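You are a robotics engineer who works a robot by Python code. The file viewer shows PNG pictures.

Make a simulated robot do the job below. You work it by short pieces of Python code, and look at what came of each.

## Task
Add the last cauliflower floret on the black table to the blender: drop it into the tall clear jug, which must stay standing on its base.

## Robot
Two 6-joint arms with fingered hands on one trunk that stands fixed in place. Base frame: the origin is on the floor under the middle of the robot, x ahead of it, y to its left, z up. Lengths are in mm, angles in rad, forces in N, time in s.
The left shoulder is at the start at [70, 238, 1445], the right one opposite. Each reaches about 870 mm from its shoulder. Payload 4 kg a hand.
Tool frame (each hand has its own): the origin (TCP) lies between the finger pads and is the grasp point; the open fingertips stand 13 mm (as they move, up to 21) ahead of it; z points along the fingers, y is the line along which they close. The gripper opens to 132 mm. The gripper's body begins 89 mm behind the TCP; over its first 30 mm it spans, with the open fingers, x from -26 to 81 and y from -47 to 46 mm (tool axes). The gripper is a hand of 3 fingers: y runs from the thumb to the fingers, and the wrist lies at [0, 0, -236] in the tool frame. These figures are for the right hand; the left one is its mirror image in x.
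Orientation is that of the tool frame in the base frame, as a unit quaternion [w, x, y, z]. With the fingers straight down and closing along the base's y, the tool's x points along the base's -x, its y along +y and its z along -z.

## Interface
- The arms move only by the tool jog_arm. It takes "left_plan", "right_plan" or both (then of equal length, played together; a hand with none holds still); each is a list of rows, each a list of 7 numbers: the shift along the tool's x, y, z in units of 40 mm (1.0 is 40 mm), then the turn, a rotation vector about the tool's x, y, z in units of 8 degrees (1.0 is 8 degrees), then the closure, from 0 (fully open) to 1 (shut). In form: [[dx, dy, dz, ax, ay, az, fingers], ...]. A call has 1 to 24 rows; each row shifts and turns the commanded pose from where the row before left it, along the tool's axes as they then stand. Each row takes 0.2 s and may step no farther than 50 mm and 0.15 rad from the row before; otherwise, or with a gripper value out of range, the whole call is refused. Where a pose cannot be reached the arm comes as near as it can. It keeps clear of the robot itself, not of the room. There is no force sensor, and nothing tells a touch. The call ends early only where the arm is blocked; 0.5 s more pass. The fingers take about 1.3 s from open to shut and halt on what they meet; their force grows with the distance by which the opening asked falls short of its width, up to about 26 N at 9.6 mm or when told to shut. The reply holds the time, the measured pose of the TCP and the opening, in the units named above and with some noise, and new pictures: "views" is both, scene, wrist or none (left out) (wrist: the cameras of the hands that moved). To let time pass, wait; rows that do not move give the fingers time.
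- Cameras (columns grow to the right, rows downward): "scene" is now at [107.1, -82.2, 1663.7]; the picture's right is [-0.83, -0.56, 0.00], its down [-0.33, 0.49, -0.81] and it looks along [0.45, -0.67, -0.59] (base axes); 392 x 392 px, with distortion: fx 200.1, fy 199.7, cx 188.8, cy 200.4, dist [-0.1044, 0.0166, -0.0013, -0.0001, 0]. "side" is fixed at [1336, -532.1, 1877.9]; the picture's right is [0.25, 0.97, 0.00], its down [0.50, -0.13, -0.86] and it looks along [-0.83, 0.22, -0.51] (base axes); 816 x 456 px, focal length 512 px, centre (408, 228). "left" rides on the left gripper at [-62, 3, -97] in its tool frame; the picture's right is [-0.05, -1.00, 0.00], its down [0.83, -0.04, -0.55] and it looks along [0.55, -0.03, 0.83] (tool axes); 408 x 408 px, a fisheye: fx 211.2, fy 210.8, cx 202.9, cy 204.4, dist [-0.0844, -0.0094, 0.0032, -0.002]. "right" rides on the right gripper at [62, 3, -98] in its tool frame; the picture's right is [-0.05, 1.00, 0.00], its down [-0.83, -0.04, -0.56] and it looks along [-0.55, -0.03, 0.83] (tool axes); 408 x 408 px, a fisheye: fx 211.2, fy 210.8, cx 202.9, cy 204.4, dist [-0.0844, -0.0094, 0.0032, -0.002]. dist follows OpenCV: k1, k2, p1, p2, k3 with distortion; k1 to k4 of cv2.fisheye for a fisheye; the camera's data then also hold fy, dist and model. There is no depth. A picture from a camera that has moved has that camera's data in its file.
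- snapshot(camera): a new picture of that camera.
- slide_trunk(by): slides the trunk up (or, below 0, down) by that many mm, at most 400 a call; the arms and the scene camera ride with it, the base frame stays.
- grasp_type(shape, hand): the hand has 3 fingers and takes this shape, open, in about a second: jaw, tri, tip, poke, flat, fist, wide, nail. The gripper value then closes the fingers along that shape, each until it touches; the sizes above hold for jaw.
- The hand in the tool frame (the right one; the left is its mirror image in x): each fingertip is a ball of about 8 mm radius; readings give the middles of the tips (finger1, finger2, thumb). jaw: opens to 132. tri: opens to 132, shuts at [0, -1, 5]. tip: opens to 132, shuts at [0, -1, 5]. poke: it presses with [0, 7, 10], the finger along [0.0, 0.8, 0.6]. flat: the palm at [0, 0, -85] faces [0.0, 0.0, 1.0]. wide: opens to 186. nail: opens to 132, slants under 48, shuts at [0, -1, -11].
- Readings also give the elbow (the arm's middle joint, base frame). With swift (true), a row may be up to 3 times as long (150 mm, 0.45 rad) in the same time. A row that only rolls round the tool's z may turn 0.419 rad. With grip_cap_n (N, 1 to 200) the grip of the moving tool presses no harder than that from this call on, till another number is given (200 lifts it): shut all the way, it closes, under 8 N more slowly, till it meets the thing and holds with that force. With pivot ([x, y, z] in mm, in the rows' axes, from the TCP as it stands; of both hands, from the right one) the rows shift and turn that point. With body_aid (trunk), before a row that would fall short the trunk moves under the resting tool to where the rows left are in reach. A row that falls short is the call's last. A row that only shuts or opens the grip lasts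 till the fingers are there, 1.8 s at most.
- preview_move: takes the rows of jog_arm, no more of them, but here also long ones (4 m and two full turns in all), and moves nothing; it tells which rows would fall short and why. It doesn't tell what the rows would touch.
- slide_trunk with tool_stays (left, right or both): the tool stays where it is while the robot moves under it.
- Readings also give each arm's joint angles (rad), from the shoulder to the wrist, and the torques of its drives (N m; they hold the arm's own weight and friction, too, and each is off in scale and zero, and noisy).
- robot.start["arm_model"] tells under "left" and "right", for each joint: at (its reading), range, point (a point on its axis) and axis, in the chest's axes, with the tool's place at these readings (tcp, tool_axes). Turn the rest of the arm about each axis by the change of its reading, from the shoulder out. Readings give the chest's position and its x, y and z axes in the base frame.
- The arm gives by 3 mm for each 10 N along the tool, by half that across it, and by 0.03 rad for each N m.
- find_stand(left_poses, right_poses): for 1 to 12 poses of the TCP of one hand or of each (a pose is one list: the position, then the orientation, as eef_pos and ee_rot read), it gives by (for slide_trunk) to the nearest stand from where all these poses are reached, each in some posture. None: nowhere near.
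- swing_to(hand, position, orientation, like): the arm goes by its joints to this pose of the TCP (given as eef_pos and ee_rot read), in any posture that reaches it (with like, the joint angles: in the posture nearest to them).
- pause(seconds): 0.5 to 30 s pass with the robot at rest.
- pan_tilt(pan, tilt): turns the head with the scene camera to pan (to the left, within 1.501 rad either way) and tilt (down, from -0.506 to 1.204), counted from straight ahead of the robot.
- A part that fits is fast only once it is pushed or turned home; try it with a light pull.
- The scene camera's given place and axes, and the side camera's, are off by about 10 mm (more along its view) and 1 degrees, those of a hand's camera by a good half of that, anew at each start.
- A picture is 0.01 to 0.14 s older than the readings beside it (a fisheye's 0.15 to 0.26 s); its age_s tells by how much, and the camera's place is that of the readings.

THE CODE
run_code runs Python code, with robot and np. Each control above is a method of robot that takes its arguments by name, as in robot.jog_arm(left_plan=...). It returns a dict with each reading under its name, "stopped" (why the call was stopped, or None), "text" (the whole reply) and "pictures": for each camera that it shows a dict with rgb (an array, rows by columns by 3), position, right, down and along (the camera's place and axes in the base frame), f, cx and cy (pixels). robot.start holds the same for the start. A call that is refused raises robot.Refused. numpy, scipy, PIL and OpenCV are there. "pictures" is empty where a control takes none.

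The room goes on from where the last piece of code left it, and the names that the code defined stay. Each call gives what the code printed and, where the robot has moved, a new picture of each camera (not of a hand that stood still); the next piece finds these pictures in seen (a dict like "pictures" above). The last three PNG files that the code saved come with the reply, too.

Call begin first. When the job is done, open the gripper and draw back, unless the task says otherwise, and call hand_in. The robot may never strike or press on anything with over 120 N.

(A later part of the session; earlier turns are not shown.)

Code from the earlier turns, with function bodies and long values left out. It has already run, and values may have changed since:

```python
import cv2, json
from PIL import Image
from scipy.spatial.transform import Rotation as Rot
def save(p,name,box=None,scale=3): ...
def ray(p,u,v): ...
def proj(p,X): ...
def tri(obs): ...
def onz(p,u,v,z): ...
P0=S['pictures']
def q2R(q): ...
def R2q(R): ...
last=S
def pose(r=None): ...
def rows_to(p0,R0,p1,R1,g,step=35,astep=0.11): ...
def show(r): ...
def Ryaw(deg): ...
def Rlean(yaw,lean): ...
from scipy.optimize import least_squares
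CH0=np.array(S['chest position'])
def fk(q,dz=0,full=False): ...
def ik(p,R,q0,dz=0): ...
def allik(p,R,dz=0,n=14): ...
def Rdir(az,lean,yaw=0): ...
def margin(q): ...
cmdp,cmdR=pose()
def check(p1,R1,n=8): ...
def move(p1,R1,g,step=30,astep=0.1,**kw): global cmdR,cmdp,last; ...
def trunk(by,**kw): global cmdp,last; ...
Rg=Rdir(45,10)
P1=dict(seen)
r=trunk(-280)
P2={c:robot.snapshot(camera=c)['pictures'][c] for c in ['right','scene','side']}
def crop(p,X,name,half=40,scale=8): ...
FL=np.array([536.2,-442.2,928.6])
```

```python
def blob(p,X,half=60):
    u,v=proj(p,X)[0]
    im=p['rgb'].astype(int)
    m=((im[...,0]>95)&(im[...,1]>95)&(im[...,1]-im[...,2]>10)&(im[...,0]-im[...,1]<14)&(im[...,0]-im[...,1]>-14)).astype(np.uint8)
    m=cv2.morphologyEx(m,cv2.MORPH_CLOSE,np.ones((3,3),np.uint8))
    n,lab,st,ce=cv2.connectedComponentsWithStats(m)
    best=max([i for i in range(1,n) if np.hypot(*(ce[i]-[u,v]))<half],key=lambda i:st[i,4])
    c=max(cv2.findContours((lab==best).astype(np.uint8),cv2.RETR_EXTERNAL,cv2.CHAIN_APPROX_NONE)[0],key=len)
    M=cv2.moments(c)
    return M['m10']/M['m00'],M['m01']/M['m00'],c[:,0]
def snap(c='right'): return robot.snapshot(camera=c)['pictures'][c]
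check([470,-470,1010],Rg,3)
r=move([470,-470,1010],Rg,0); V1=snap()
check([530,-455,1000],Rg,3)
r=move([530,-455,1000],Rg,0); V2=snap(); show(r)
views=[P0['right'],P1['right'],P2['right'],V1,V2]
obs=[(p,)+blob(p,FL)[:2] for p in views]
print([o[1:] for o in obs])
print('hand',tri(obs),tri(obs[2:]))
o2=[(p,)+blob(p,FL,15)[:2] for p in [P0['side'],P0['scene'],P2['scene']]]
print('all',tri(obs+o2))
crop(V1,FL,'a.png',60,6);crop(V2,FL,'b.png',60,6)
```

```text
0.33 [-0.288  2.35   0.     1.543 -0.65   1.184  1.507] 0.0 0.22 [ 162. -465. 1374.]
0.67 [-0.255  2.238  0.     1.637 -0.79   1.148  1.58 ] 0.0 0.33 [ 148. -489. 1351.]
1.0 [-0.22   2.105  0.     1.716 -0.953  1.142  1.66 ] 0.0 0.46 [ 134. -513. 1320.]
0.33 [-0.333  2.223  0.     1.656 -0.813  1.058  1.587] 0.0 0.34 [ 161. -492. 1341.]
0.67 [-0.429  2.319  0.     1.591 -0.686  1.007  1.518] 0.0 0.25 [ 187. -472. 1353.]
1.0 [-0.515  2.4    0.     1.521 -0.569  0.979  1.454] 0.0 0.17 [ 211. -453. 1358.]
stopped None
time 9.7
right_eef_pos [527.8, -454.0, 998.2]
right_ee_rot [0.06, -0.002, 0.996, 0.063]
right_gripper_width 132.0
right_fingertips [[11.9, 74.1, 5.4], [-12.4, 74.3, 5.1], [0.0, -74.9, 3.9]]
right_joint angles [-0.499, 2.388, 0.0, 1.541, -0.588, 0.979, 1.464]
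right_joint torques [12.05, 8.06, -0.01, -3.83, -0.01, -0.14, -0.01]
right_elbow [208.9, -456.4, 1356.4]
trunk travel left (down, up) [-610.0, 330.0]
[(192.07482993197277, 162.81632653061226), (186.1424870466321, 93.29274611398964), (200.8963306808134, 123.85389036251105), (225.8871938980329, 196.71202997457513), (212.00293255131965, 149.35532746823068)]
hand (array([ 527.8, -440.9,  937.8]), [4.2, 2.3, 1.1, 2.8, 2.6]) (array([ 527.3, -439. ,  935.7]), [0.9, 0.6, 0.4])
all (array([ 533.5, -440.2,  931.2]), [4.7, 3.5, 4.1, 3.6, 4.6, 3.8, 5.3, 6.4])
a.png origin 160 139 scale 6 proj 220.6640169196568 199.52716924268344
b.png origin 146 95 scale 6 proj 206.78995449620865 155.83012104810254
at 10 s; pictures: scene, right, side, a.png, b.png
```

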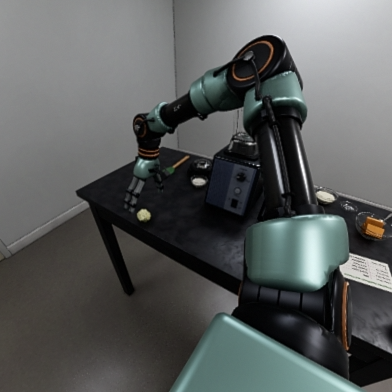

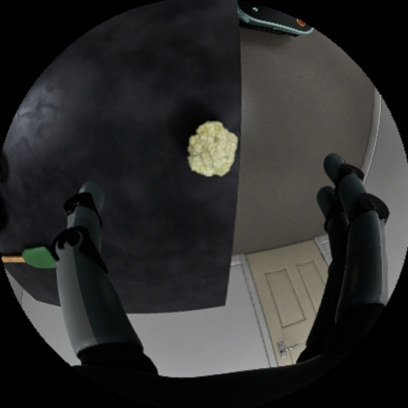

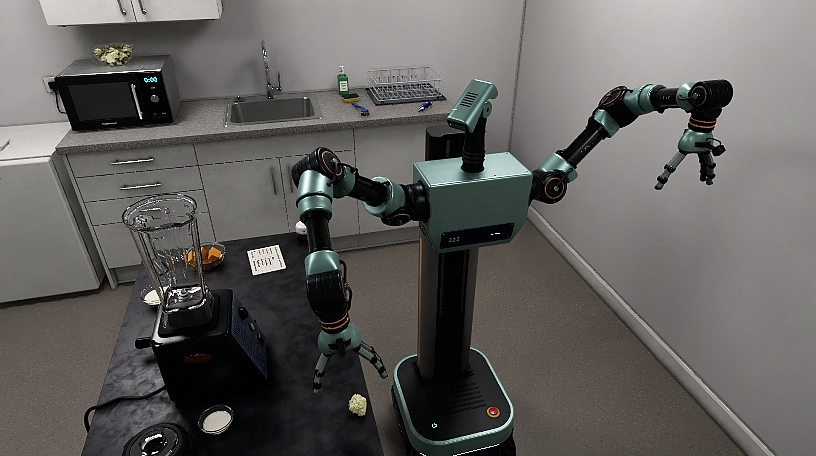

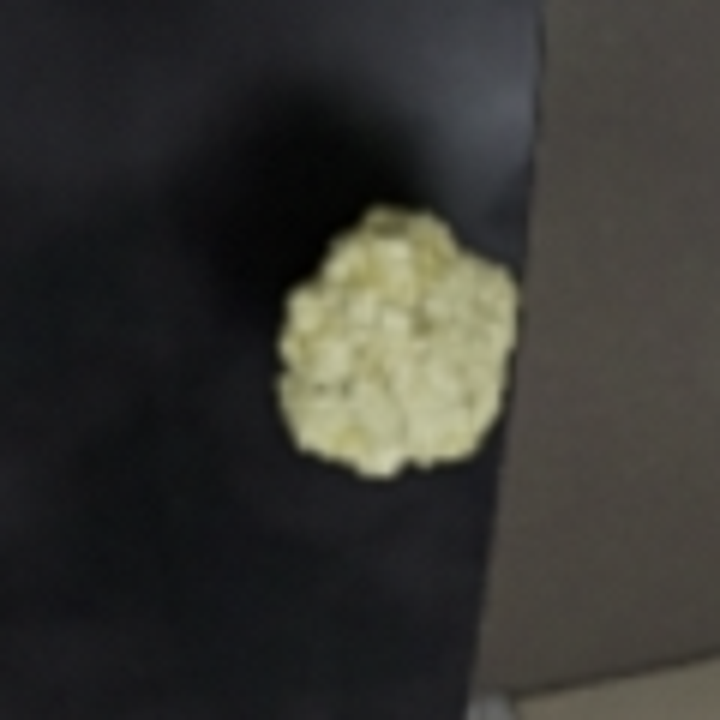

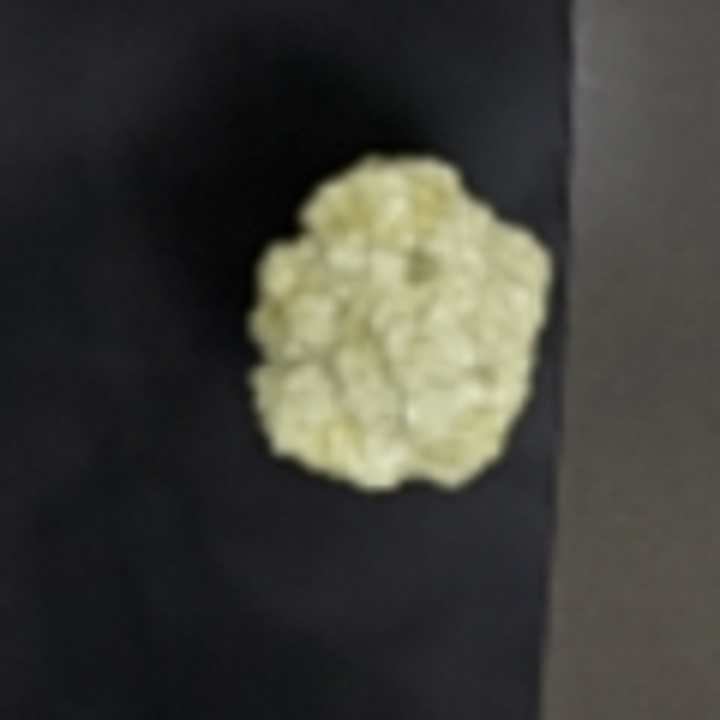

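```python
from PIL import ImageDraw
def overlay(p,name,marks,box=None,scale=3):
    box=box or (0,0,p['rgb'].shape[1],p['rgb'].shape[0])
    im=Image.fromarray(p['rgb']).crop(box);im=im.resize((im.width*scale,im.height*scale),Image.BICUBIC)
    d=ImageDraw.Draw(im)
    for X,rad,col in marks:
        u,v=proj(p,X)[0]
        rr=2 if rad==0 else rad*p['f']/np.linalg.norm(X-p['position'])*scale
        x,y=(u+.5-box[0])*scale,(v+.5-box[1])*scale
        d.ellipse([x-rr,y-rr,x+rr,y+rr],outline=col)
    im.save(name)
pp,RR=pose()
tips=[pp+RR.apply(t) for t in last['right_fingertips']]
V2b=dict(V2);V2b['rgb']=(255*(V2['rgb']/255)**0.6).astype(np.uint8)
overlay(V2b,'a.png',[(t,8,'red') for t in tips]+[(pp,0,'red')],(50,100,380,260),4)
overlay(seen['side'],'b.png',[(t,8,'red') for t in tips]+[(np.array([527.3,-439,935.7]),20,'cyan')],(290,330,410,430),8)
overlay(seen['scene'],'c.png',[(t,8,'red') for t in tips]+[(np.array([527.3,-439,935.7]),20,'cyan')],(105,160,185,240),10)
print('corner',tri([(P0['right'],206,239.5),(P1['right'],203.5,205),(P2['right'],219,270),(V2,226.5,306)]))
for p in [P2['right'],V1,V2]:
    c=blob(p,FL)[2];W=np.array([onz(p,u,v,936) for u,v in c]);print(W.min(0),W.max(0))
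```

```text
corner (array([ 934. , -407.5,  908.9]), [4.0, 3.7, 3.7, 5.1])
[ 503.3 -459.3  936. ] [ 553.9 -419.6  936. ]
[ 499.8 -457.8  936. ] [ 556.7 -418.2  936. ]
[ 502.4 -458.6  936. ] [ 552.7 -418.2  936. ]
at 10 s; pictures: a.png, b.png, c.png
```

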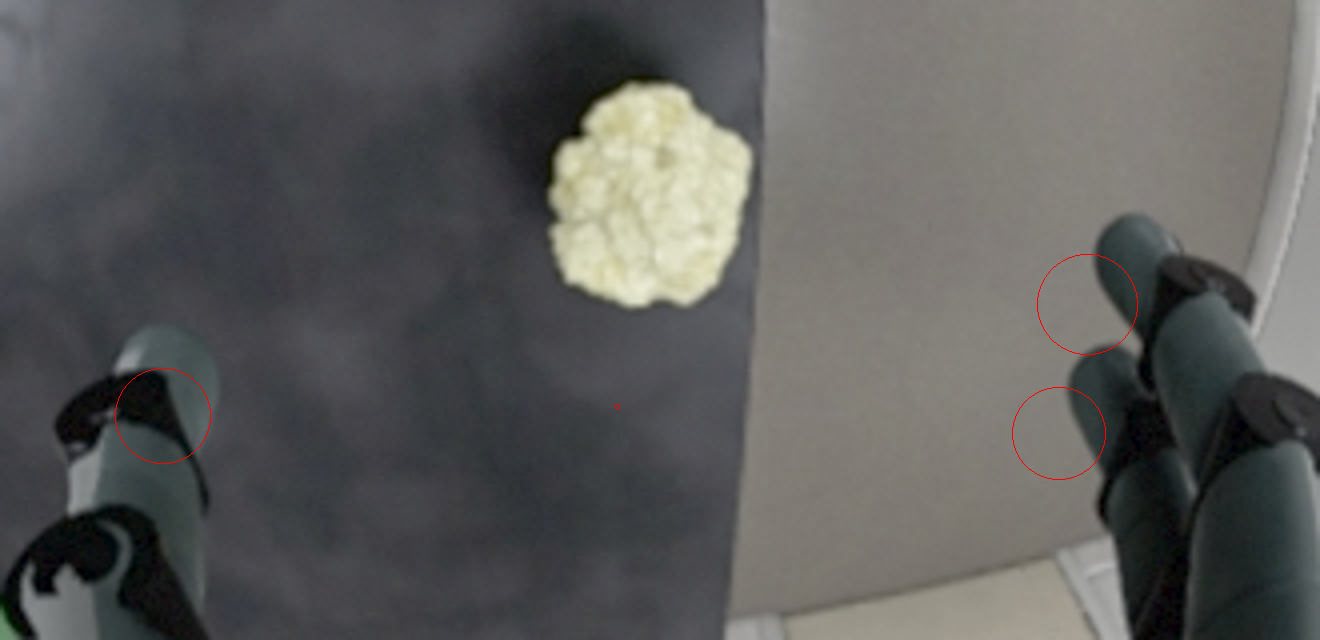

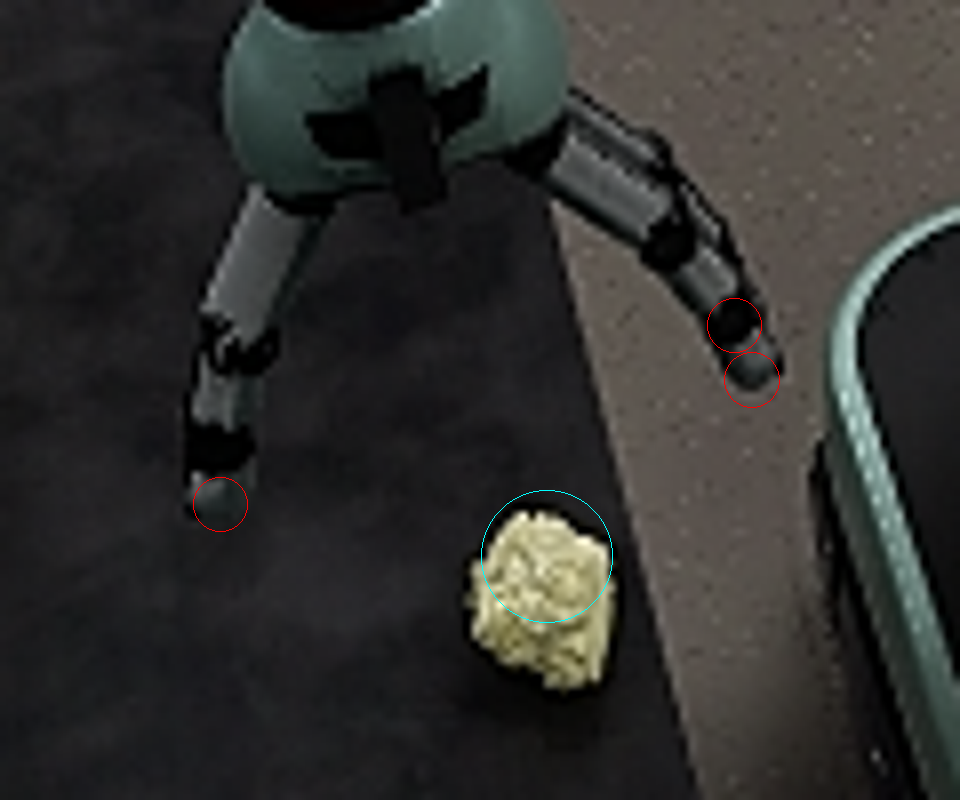

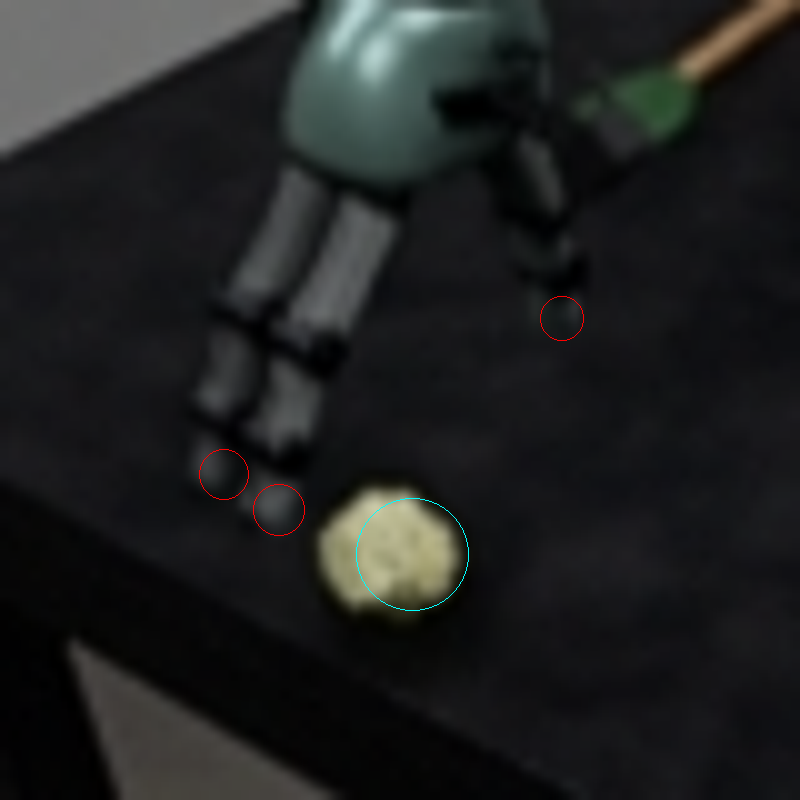

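```python
def adj(p,o):
    M=np.array([p['right'],p['down'],p['along']]).T
    M2=M@Rot.from_rotvec(o[3:]).as_matrix()
    q=dict(p);q['position']=p['position']+M@o[:3];q['right'],q['down'],q['along']=M2.T
    return q
known=[('right',V2,tips[2],91,192.8),('right',V2,tips[0],333,163),('right',V2,tips[1],326.3,195.7),
       ('side',seen['side'],tips[2],316.6,392),('side',seen['side'],tips[1],383.5,375.4),
       ('scene',seen['scene'],tips[0],132.2,210.3),('scene',seen['scene'],tips[1],126,206.5)]
free=[('right',o[0],0,o[1],o[2]) for o in obs]+[(c,o[0],0,o[1],o[2]) for c,o in zip(['side','scene','scene'],o2)]
free+=[('right',P0['right'],1,206,239.5),('right',P1['right'],1,203.5,205),('right',P2['right'],1,219,270),('right',V2,1,226.5,306),('scene',P0['scene'],1,93.5,234.5),('scene',P2['scene'],1,75,191)]
free+=[('side',P0['side'],2,216,421),('scene',P0['scene'],2,197,226.3),('right',P0['right'],2,114,161),('right',P1['right'],2,79,104),('right',P2['right'],2,25,146),('scene',P2['scene'],2,199,181.5)]
free+=[('side',P0['side'],3,159.5,212),('scene',P0['scene'],3,243.5,152),('right',P0['right'],3,24.5,173)]
ci={'right':0,'side':1,'scene':2}
def fun(x):
    O=x[:18].reshape(3,6);X=x[18:].reshape(-1,3);r=[]
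    for c,p,Xk,u,v in known: r+=list((proj(adj(p,O[ci[c]]),Xk)[0]-[u,v])/(1.5 if c=='right' else 0.8))
    for c,p,k,u,v in free: r+=list((proj(adj(p,O[ci[c]]),X[k])[0]-[u,v])/(1.0 if k!=3 else 1.5))
    r+=list(O[0]/[5,5,5,.008,.008,.008])+list(O[1]/[8,8,12,.012,.012,.012])+list(O[2]/[8,8,12,.012,.012,.012])
    return np.array(r)
x0=np.r_[np.zeros(18),533,-440,930,940,-410,900,500,-751,926,329,-787,1368]
s=least_squares(fun,x0,x_scale=np.r_[[5,5,5,.01,.01,.01]*3,[5]*12])
OFF=s.x[:18].reshape(3,6);XS=s.x[18:].reshape(-1,3)
sd=np.sqrt(np.diag(np.linalg.inv(s.jac.T@s.jac)))[18:].reshape(-1,3)
print(OFF);print(XS);print(sd);print(s.fun.round(1))
def cal(p,c): return adj(p,OFF[ci[c]])
for p in [P2['right'],V1,V2]:
    c=blob(p,FL)[2];W=np.array([onz(cal(p,'right'),u,v,XS[0,2]) for u,v in c]);print(W.min(0),W.max(0))
```

```text
[[-6.459  7.652  7.902  0.005  0.007  0.006]
 [-1.106  2.484 11.766 -0.003  0.001  0.001]
 [ 0.354  2.369  6.991  0.    -0.     0.007]]
[[ 539.074 -443.172  930.276]
 [ 941.512 -409.133  904.988]
 [ 502.125 -748.892  924.676]
 [ 332.338 -784.969 1363.986]]
[[1.245 0.922 1.881]
 [6.171 2.438 3.912]
 [2.16  2.54  3.253]
 [3.503 4.94  3.924]]
[ 0.1 -0.1 -0.3 -0.2 -0.4  0.6 -0.1 -0.6  0.1  0.5 -0.5 -0.   0.2  0.4  0.6 -0.1  0.3  0.1  0.3  0.4 -0.4 -0.7  0.3  0.5 -0.6 -0.3  0.5  0.2  0.7 -0.1  0.7
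  0.   0.7 -0.7  0.1  0.6 -0.8 -0.6 -0.5 -0.4  0.4 -0.6  0.4  0.4  0.2  0.3  0.4 -0.3 -0.4  0.4 -0.8 -0.4 -0.5 -0.3  0.2  0.2 -0.4  0.5 -1.   0.  -1.3  1.5
  1.6  0.6  0.9  0.8 -0.1  0.3  1.  -0.3  0.1  0.1  0.   0.3  0.6  0.  -0.   0.6]
[ 513.7 -463.3  930.3] [ 565.  -423.   930.3]
[ 512.1 -462.5  930.3] [ 570.1 -421.9  930.3]
[ 513.7 -463.7  930.3] [ 565.  -422.2  930.3]
at 10 s; pictures: none, as the robot has not moved
```

```python
FL=XS[0].copy()
q0=np.array(last['right_joint angles'])
for dz in [-280,-220,-160]:
  for lean,az in [(0,0),(5,0),(5,30),(8,0),(8,20),(10,10)]:
      o=[]
      for z in [930,1000]:
        q,e=ik(np.array([539,-443,z*1.]),Rdir(az,lean,-6),q0,dz);o+=[q,round(e,1),round(margin(q),2)]
      print(dz,lean,az,*o)
im=Image.new('RGB',(700,700));d=ImageDraw.Draw(im)
for p,col in [(P2['right'],'red'),(V1,'green'),(V2,'white')]:
    c=blob(p,FL)[2];W=np.array([onz(cal(p,'right'),u,v,FL[2]) for u,v in c])-FL
    d.line([(350+w[1]*10,350+w[0]*10) for w in W],fill=col)
for k in range(-3,4):
    d.line([(350+k*100,0),(350+k*100,700)],fill=(50,50,90));d.line([(0,350+k*100),(700,350+k*100)],fill=(50,50,90))
im.save('a.png')
```

```text
-280 0 0 [-0.752  2.566  0.     1.471 -0.527  0.901  1.604] 2.3 0.0 [-0.611  2.566  0.     1.456 -0.528  1.049  1.599] 5.7 0.0
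-280 5 0 [-0.695  2.52   0.     1.559 -0.615  0.798  1.666] 0.0 0.05 [-0.558  2.536  0.     1.535 -0.591  0.956  1.65 ] 0.0 0.03
-280 5 30 [-0.707  2.507  0.     1.525 -0.55   0.828  1.6  ] 0.0 0.06 [-0.571  2.522  0.     1.5   -0.539  0.985  1.599] 0.0 0.04
-280 8 0 [-0.658  2.483  0.     1.614 -0.686  0.739  1.714] 0.0 0.08 [-0.517  2.5    0.     1.59  -0.651  0.899  1.69 ] 0.0 0.07
-280 8 20 [-0.667  2.465  0.     1.581 -0.615  0.765  1.639] 0.0 0.1 [-0.526  2.482  0.     1.558 -0.594  0.925  1.633] 0.0 0.08
-280 10 10 [-0.637  2.443  0.     1.631 -0.697  0.715  1.703] 0.0 0.12 [-0.493  2.46   0.     1.609 -0.661  0.876  1.684] 0.0 0.11
-220 0 0 [-0.884  2.566  0.     1.46  -0.503  0.774  1.584] 4.6 0.0 [-0.73   2.566  0.     1.471 -0.528  0.922  1.605] 2.4 0.0
-220 5 0 [-0.84   2.531  0.     1.542 -0.589  0.668  1.648] 0.0 0.03 [-0.673  2.521  0.     1.559 -0.614  0.82   1.666] 0.0 0.04
-220 5 30 [-0.851  2.518  0.     1.507 -0.511  0.7    1.567] 0.0 0.05 [-0.685  2.507  0.     1.525 -0.552  0.85   1.602] 0.0 0.06
-220 8 0 [-0.808  2.497  0.     1.595 -0.666  0.603  1.701] 0.0 0.07 [-0.636  2.484  0.     1.613 -0.685  0.762  1.713] 0.0 0.08
-220 8 20 [-0.817  2.478  0.     1.563 -0.576  0.631  1.605] 0.0 0.09 [-0.644  2.465  0.     1.581 -0.615  0.788  1.64 ] 0.0 0.1
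-220 10 10 [-0.791  2.458  0.     1.612 -0.668  0.576  1.679] 0.0 0.11 [-0.614  2.443  0.     1.631 -0.695  0.738  1.702] 0.0 0.12
-160 0 0 [-1.025  2.566  0.     1.428 -0.445  0.652  1.529] 11.6 0.0 [-0.862  2.566  0.     1.464 -0.509  0.795  1.589] 3.9 0.0
-160 5 0 [-1.005  2.563  0.     1.487 -0.502  0.55   1.588] 0.0 0.0 [-0.814  2.528  0.     1.547 -0.597  0.689  1.654] 0.0 0.04
-160 5 30 [-1.017  2.549  0.     1.452 -0.409  0.587  1.491] 0.0 0.02 [-0.826  2.515  0.     1.513 -0.521  0.721  1.576] 0.0 0.05
-160 8 0 [-0.979  2.532  0.     1.541 -0.576  0.477  1.638] 0.0 0.03 [-0.782  2.493  0.     1.601 -0.674  0.626  1.706] 0.0 0.07
-160 8 20 [-0.988  2.514  0.     1.508 -0.462  0.51   1.517] 0.0 0.05 [-0.79   2.474  0.     1.568 -0.587  0.653  1.614] 0.0 0.09
-160 10 10 [-0.966  2.497  0.     1.557 -0.556  0.446  1.595] 0.0 0.07 [-0.764  2.453  0.     1.618 -0.678  0.599  1.687] 0.0 0.11
at 10 s; pictures: a.png
```

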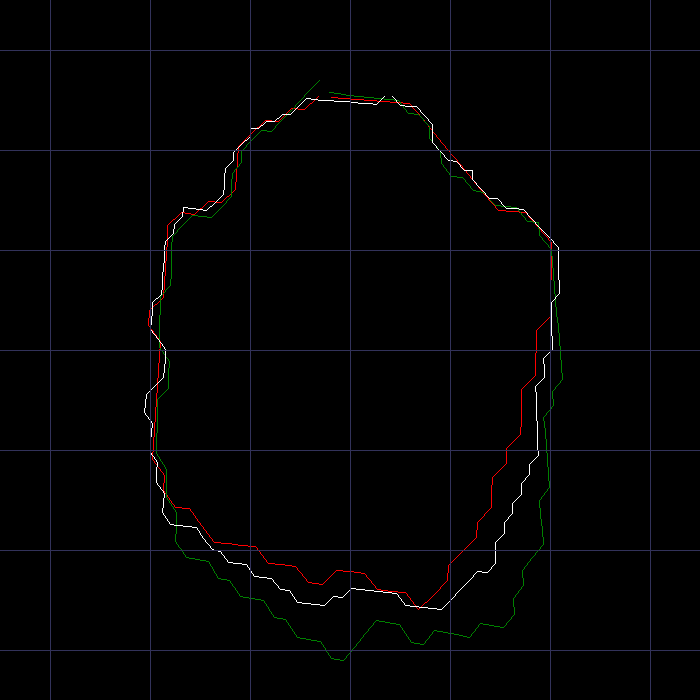

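```python
Rg=Rdir(0,7,-7)
r=move([539,-443,985],Rg,0.42,step=15,astep=0.06)
last=robot.jog_arm(right_plan=[[0,0,0,0,0,0,0.42]]*2)
show(last)
def look(extra=None,boxes=None):
    pp,RR=pose();tips=[pp+RR.apply(t) for t in last['right_fingertips']]
    print('tips',np.round(tips,1))
    out={}
    for c,n,half,sc in [('right','a.png',130,3),('side','b.png',45,8),('scene','c.png',35,10)]:
        p=snap(c);out[c]=p;q=cal(p,c);q['rgb']=(255*(p['rgb']/255)**0.7).astype(np.uint8)
        u,v=proj(q,pp)[0].astype(int)
        overlay(q,n,[(t,8,'red') for t in tips]+[(pp,0,'red')]+(extra or []),(u-half,v-half,u+half,v+half),sc)
    return out
L=look([(FL,0,'blue')])
```

```text
stopped None
time 11.5
right_eef_pos [535.4, -442.9, 983.2]
right_ee_rot [0.061, 0.059, 0.996, 0.004]
right_gripper_width 76.1
right_fingertips [[11.8, 45.5, 4.9], [-12.3, 45.0, 5.1], [-0.2, -47.0, 5.4]]
right_joint angles [-0.543, 2.492, 0.0, 1.607, -0.665, 0.876, 1.716]
right_joint torques [12.53, 6.68, 0.05, -4.31, -0.02, -0.08, -0.08]
right_elbow [227.4, -433.3, 1367.3]
trunk travel left (down, up) [-610.0, 330.0]
tips [[ 529.7 -396.3  977.6]
 [ 553.4 -399.7  980.3]
 [ 530.8 -489.6  977.2]]
at 12 s; pictures: scene, right, side, a.png, b.png, c.png
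```

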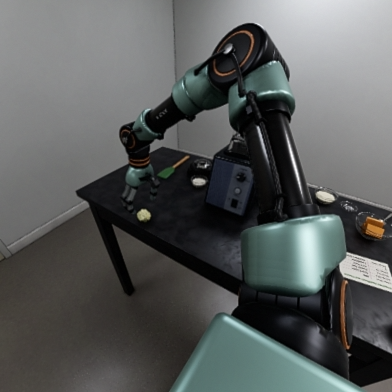

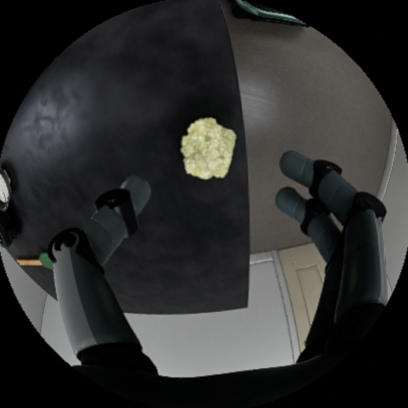

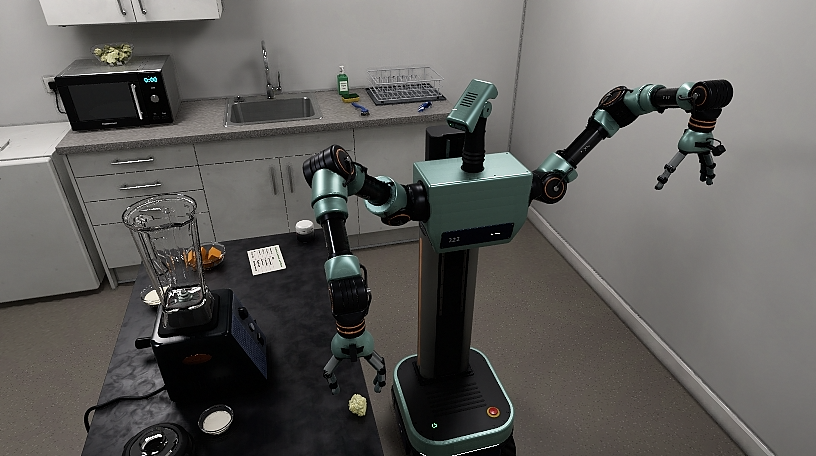

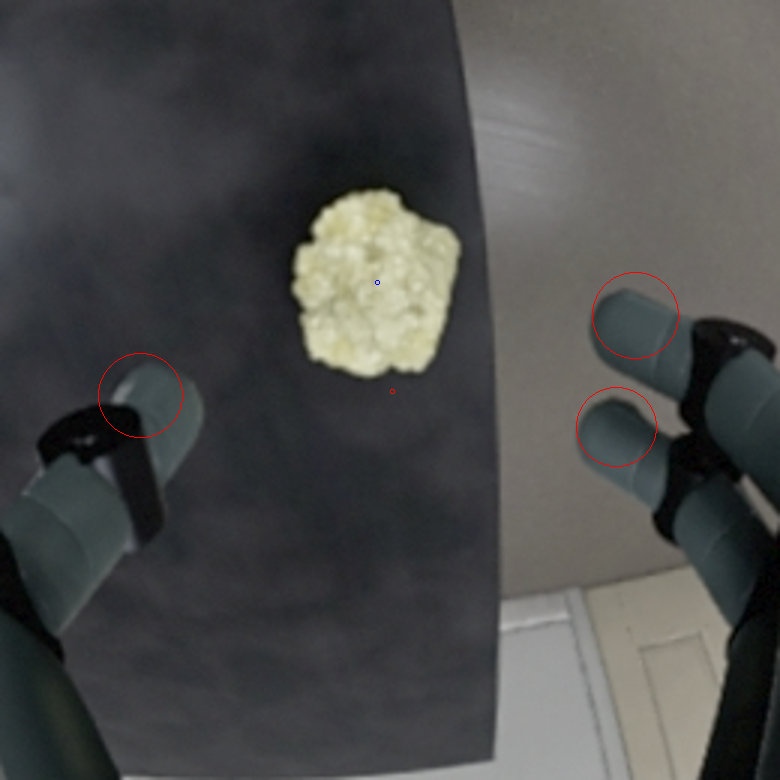

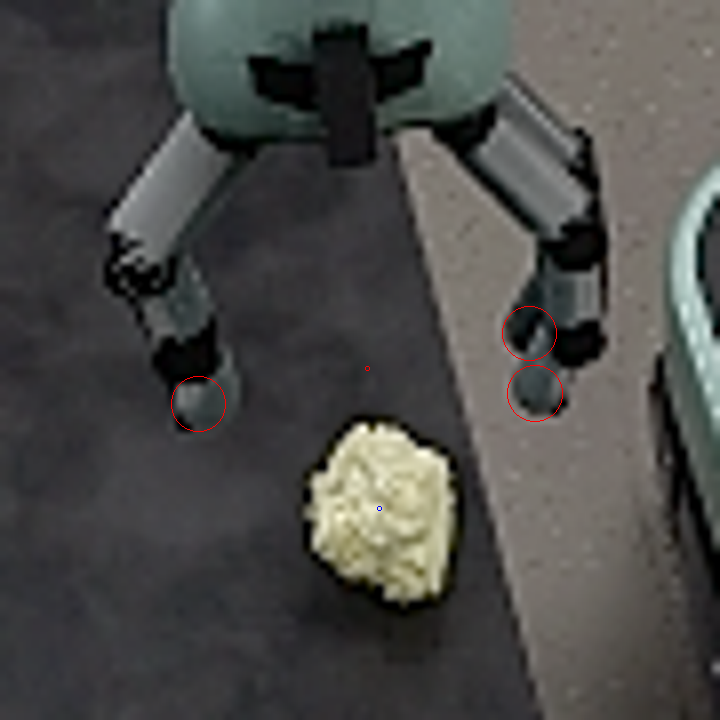

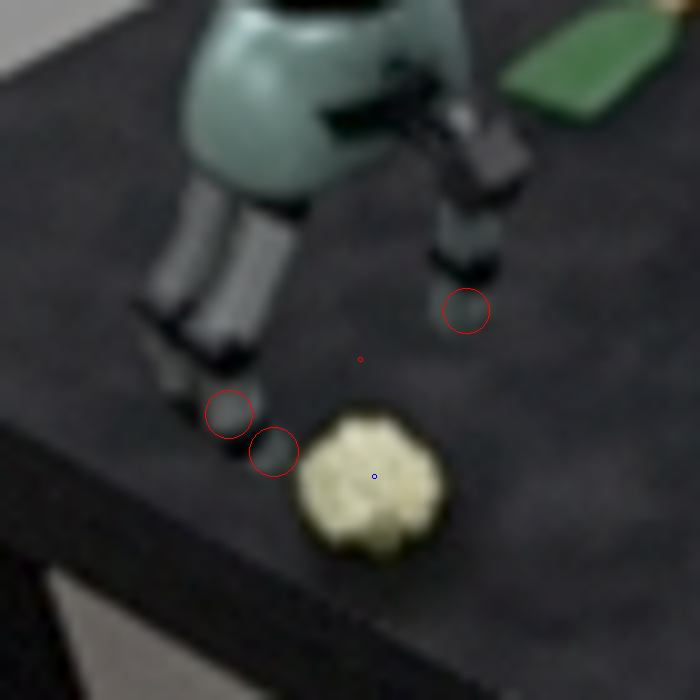

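```python
r=move([544,-443,962],Rg,0.42,step=10)
r=move([544,-443,932],Rg,0.42,step=7)
show(last)
L=look([(FL,0,'blue')])
```

```text
stopped None
time 13.9
right_eef_pos [542.5, -441.3, 930.6]
right_ee_rot [0.061, 0.058, 0.996, 0.005]
right_gripper_width 76.2
right_fingertips [[11.9, 46.3, 4.6], [-12.2, 46.0, 5.5], [-0.9, -46.5, 4.3]]
right_joint angles [-0.672, 2.499, 0.0, 1.599, -0.658, 0.752, 1.71]
right_joint torques [13.31, 5.83, 0.05, -3.83, -0.1, -0.16, -0.02]
right_elbow [252.5, -431.7, 1349.7]
trunk travel left (down, up) [-610.0, 330.0]
tips [[ 536.7 -393.9  925.4]
 [ 560.5 -397.   927.4]
 [ 538.6 -487.6  925.6]]
at 14 s; pictures: scene, right, side, a.png, b.png, c.png
```

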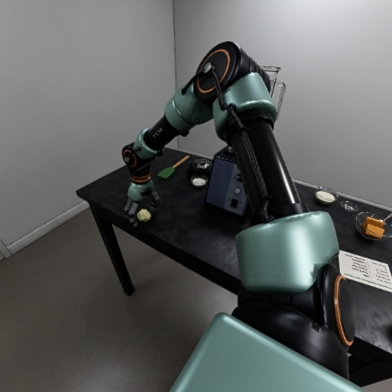

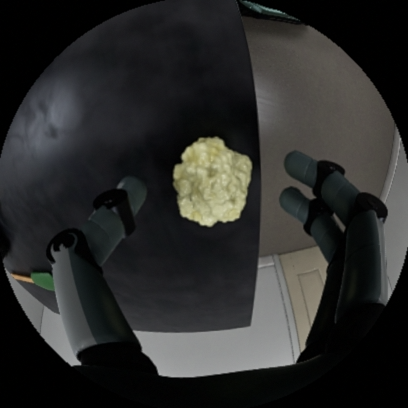

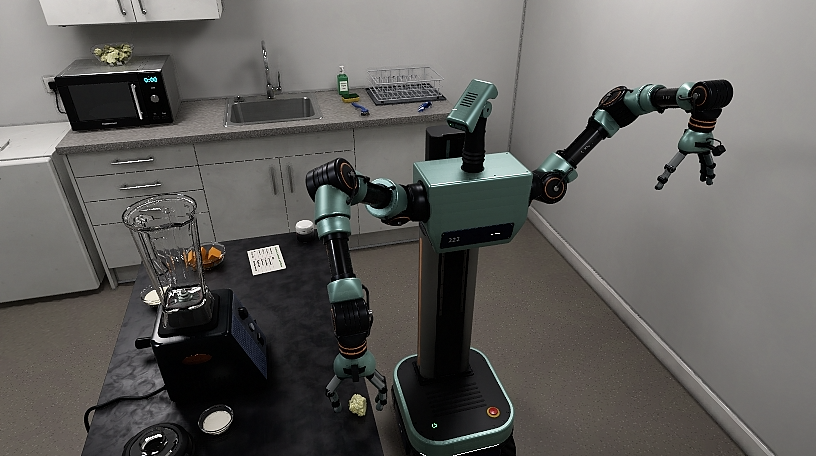

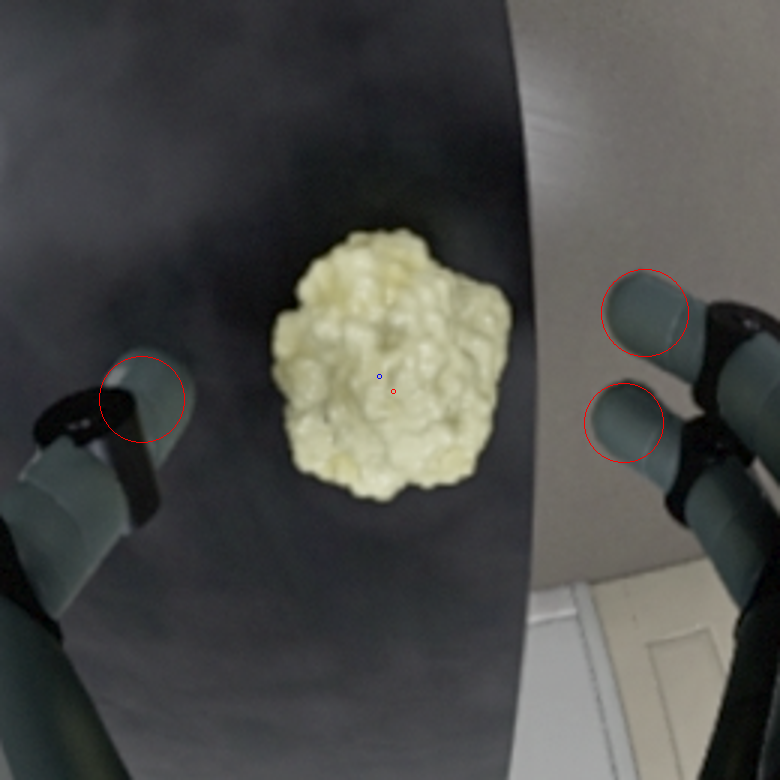

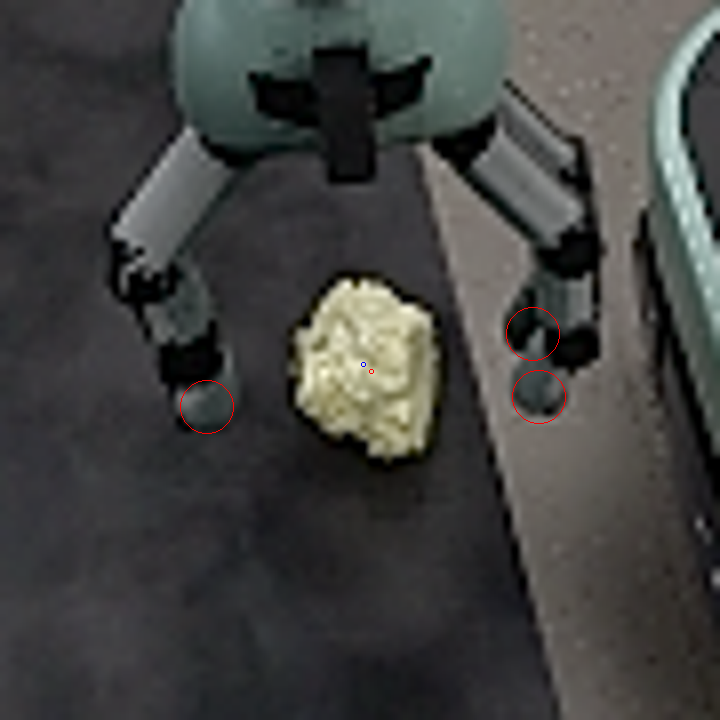

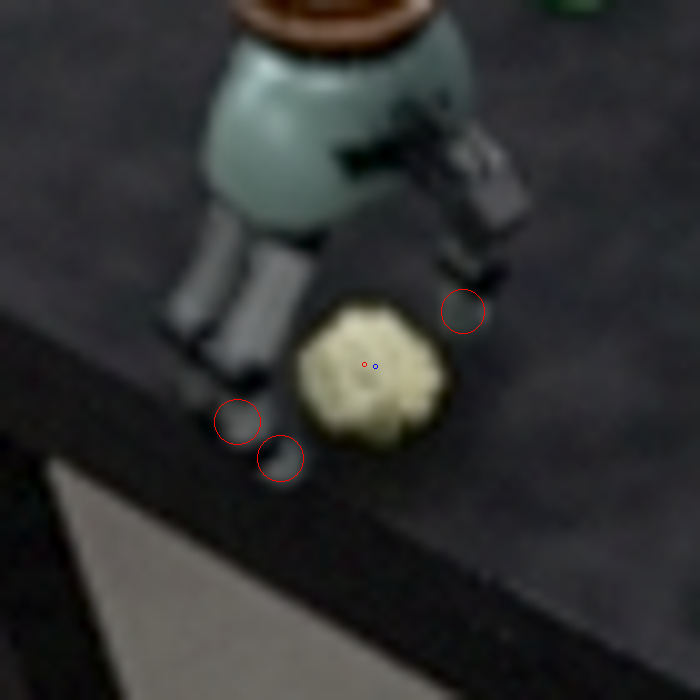

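```python
last=robot.jog_arm(right_plan=[[0,0,0,0,0,0,g] for g in (0.5,0.56,0.62,0.66,0.70,0.74,1.0,1.0)],grip_cap_n=10)
show(last)
L=look()
```

```text
stopped None
time 17.3
right_eef_pos [542.6, -441.6, 930.8]
right_ee_rot [0.061, 0.059, 0.996, 0.005]
right_gripper_width 34.9
right_fingertips [[11.6, 26.8, 4.8], [-11.8, 23.3, 3.5], [-0.4, -23.1, 3.2]]
right_joint angles [-0.672, 2.499, 0.0, 1.597, -0.656, 0.754, 1.709]
right_joint torques [13.41, 6.28, 0.08, -4.11, -0.01, -0.06, -0.06]
right_elbow [252.5, -431.7, 1349.7]
trunk travel left (down, up) [-610.0, 330.0]
tips [[ 534.9 -413.6  925.1]
 [ 557.4 -419.8  929.2]
 [ 540.7 -464.6  927.3]]
at 17 s; pictures: scene, right, side, a.png, b.png, c.png
```

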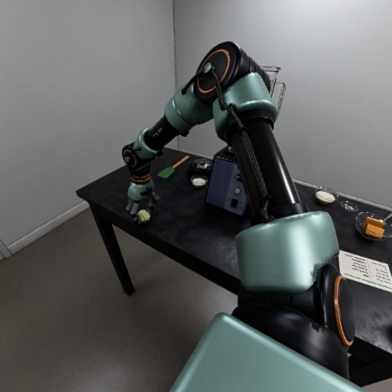

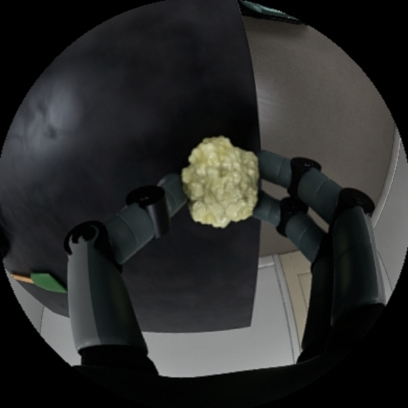

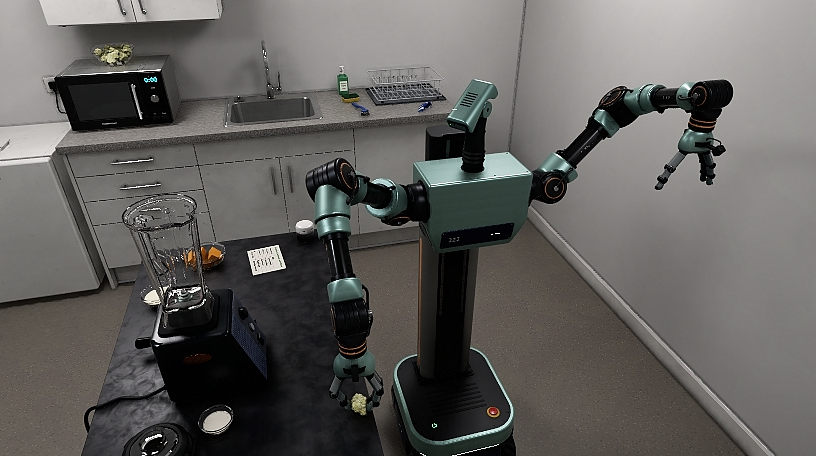

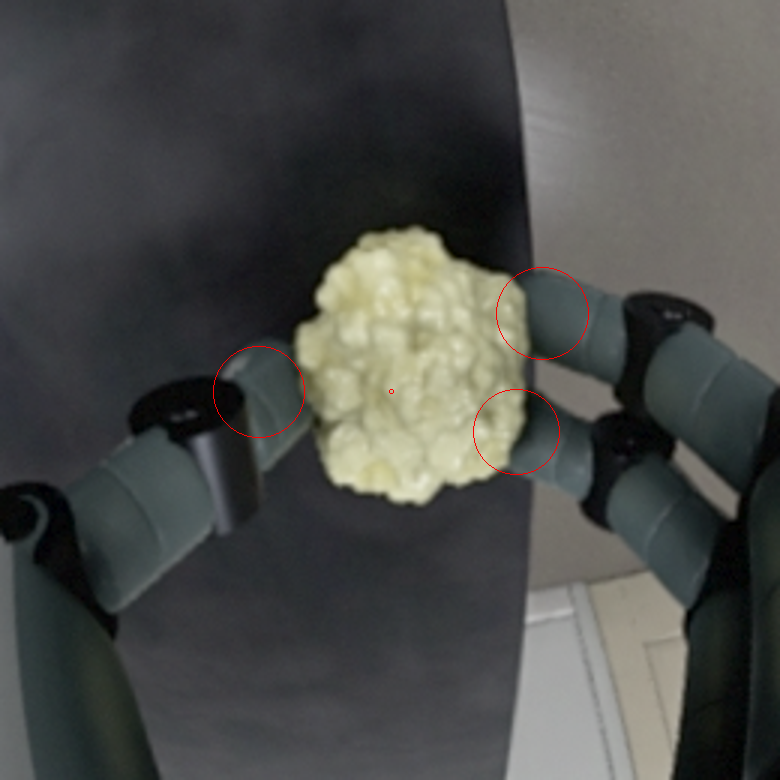

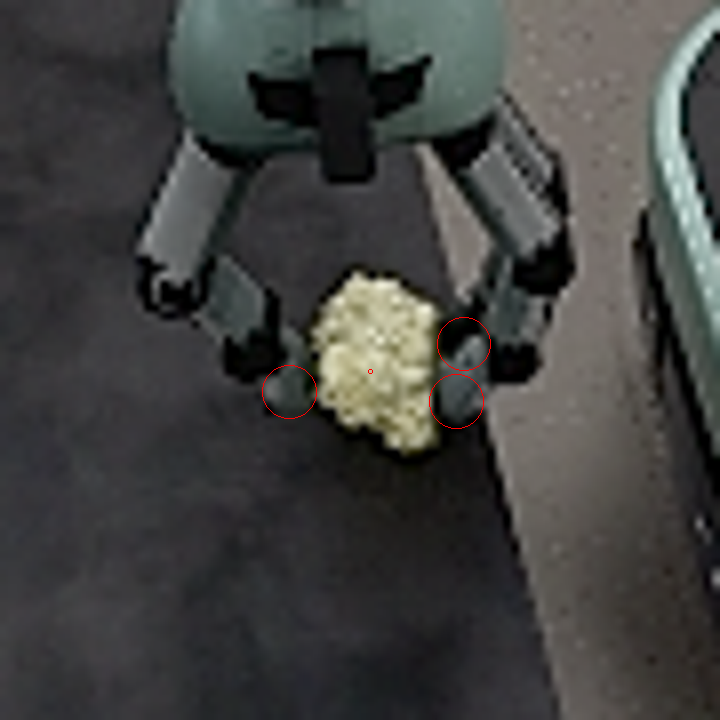

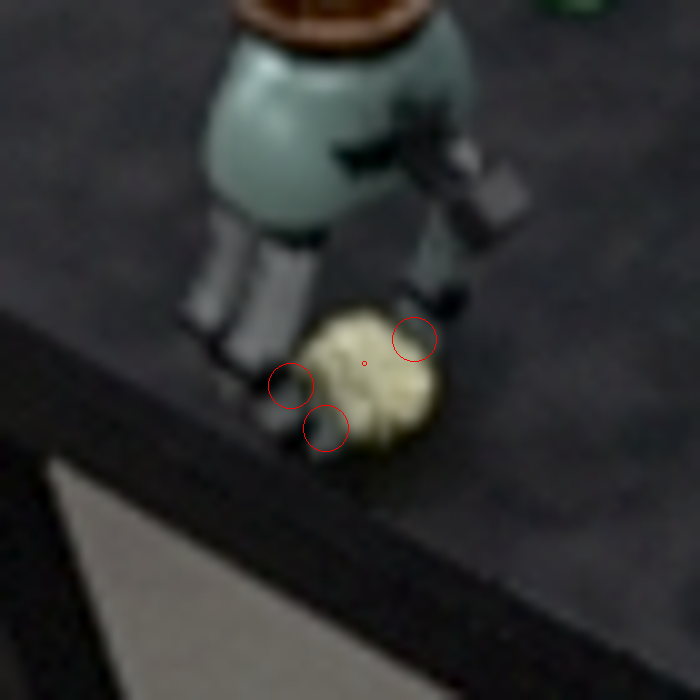

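```python
r=move([544,-446,952],Rg,1.0,step=7)
r=move([535,-490,990],Rg,1.0,step=15)
show(last)
L=look()
```

```text
stopped None
time 19.5
right_eef_pos [534.0, -489.9, 987.2]
right_ee_rot [0.062, 0.059, 0.996, 0.005]
right_gripper_width 34.9
right_fingertips [[11.6, 26.8, 4.8], [-11.8, 23.3, 3.5], [-0.4, -23.1, 3.2]]
right_joint angles [-0.534, 2.388, 0.0, 1.51, -0.719, 0.956, 1.635]
right_joint torques [11.59, 9.18, 0.06, -4.55, 0.09, -0.08, -0.08]
right_elbow [215.5, -457.2, 1353.5]
trunk travel left (down, up) [-610.0, 330.0]
tips [[ 526.3 -461.9  981.5]
 [ 548.8 -468.1  985.6]
 [ 532.1 -512.9  983.7]]
at 19 s; pictures: scene, right, side, a.png, b.png, c.png
```

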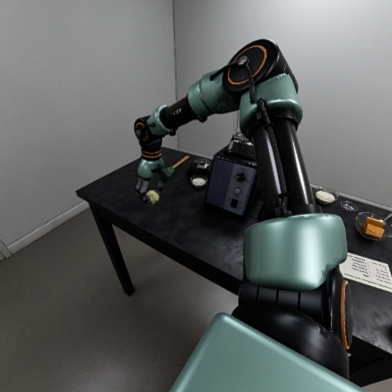

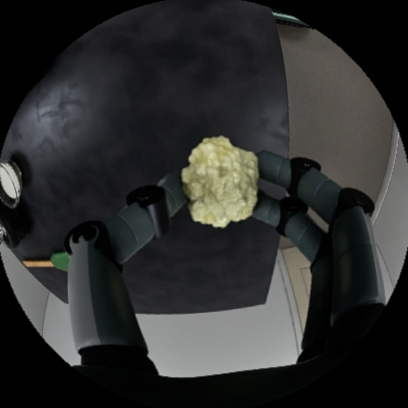

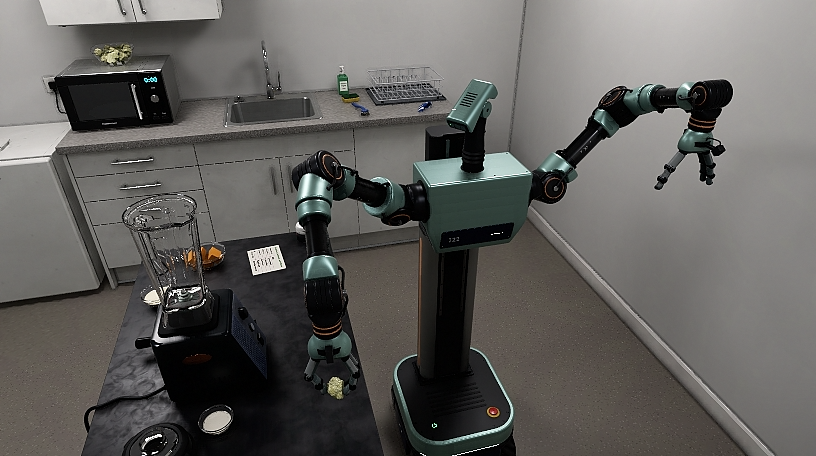

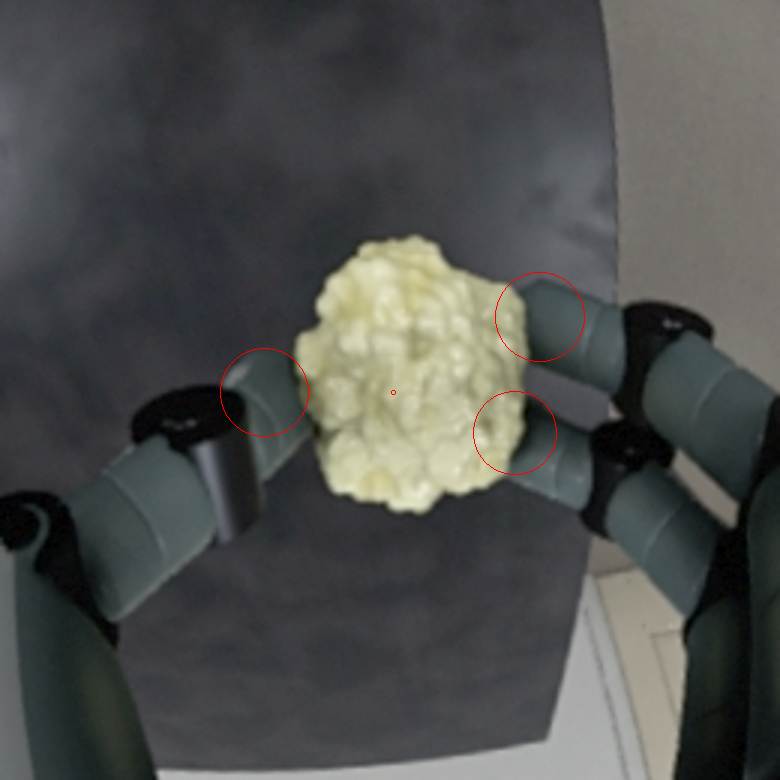

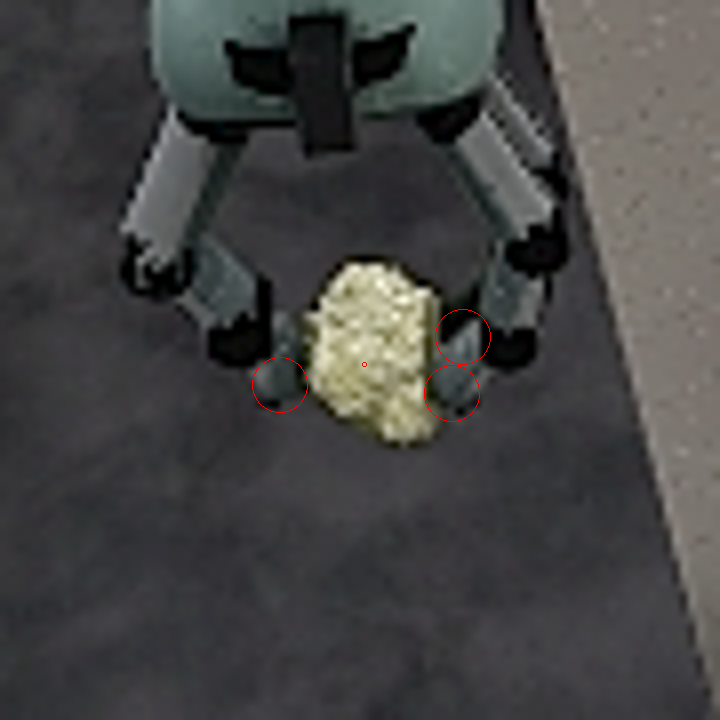

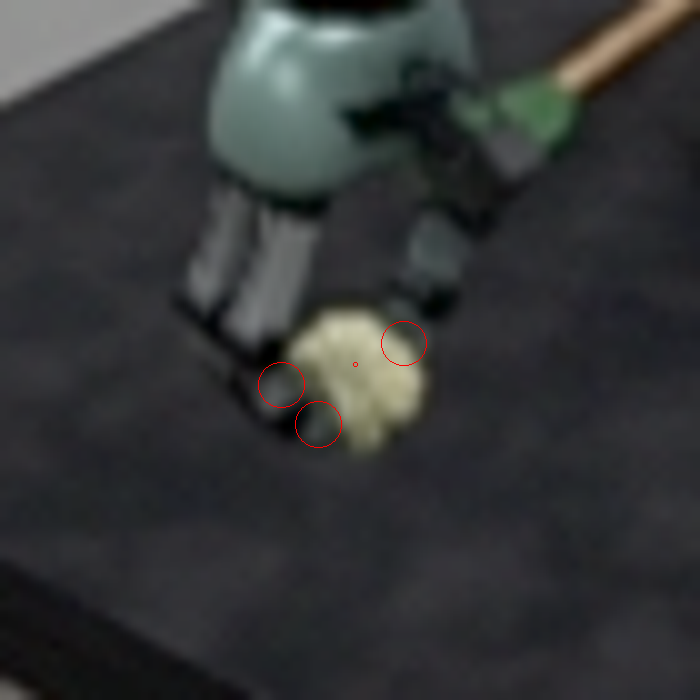

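```python
check([500,-510,1150],Rg,4)
r=move([500,-510,1150],Rg,1.0,step=22)
if r:
    r=trunk(305);show(r);print(cmdp)
    Rj=Rdir(-115,13,-25)
    check([332,-785,1450],Rj,8)
    dz=last['chest position'][2]-CH0[2]
    for z in [1420,1390,1360]:
        print(z,ik(np.array([332,-785,z*1.]),Rj,[-0.1,2,0,0.9,-1.4,1.6,1.3],dz))
```

```text
0.25 [-0.456  2.391  0.     1.482 -0.715  1.058  1.624] 0.0 0.18 [ 199. -456. 1364.]
0.5 [-0.375  2.391  0.     1.459 -0.714  1.157  1.61 ] 0.0 0.18 [ 183. -456. 1374.]
0.75 [-0.31   2.403  0.     1.418 -0.699  1.254  1.585] 0.0 0.16 [ 170. -453. 1384.]
1.0 [-0.263  2.427  0.     1.358 -0.672  1.35   1.55 ] 0.0 0.14 [ 161. -447. 1393.]
stopped None
time 25.7
right_eef_pos [498.7, -508.9, 1451.9]
right_ee_rot [0.061, 0.058, 0.996, 0.005]
right_gripper_width 34.9
right_fingertips [[11.6, 26.8, 4.8], [-11.8, 23.3, 3.5], [-0.4, -23.1, 3.2]]
right_joint angles [-0.241, 2.416, 0.0, 1.375, -0.686, 1.356, 1.555]
right_joint torques [10.46, 10.0, 0.06, -4.89, 0.05, 0.01, -0.07]
right_elbow [157.6, -449.0, 1694.2]
trunk travel left (down, up) [-915.0, 25.0]
[ 500.  -510.  1452.4]
0.12 [-0.219  2.35   0.     1.338 -0.782  1.415  1.569] 0.0 0.22 [ 147. -465. 1683.]
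0.25 [-0.18   2.278  0.     1.307 -0.887  1.481  1.574] 0.0 0.29 [ 136. -481. 1669.]
0.38 [-0.145  2.214  0.     1.262 -0.986  1.546  1.564] 0.0 0.35 [ 126. -493. 1655.]
0.5 [-0.12   2.158  0.     1.204 -1.078  1.603  1.539] 0.0 0.4 [ 120. -504. 1642.]
0.62 [-0.108  2.115  0.     1.129 -1.159  1.648  1.499] 0.0 0.36 [ 117. -511. 1631.]
0.75 [-0.117  2.085  0.     1.036 -1.224  1.677  1.442] 0.0 0.33 [ 117. -516. 1623.]
0.88 [-0.158  2.071  0.     0.917 -1.263  1.687  1.369] 0.0 0.32 [ 123. -518. 1617.]
1.0 [-0.248  2.073  0.     0.757 -1.26   1.679  1.274] 0.0 0.33 [ 136. -518. 1612.]
1420 (array([-0.179,  2.   ,  0.   ,  0.857, -1.349,  1.655,  1.338]), np.float64(8.760965150350783e-13))
1390 (array([-0.12 ,  1.923,  0.   ,  0.932, -1.439,  1.64 ,  1.389]), np.float64(5.211484671639575e-13))
1360 (array([-0.064,  1.842,  0.   ,  0.989, -1.534,  1.634,  1.429]), np.float64(7.056875364203626e-12))
at 26 s; pictures: scene, right, left, side
```

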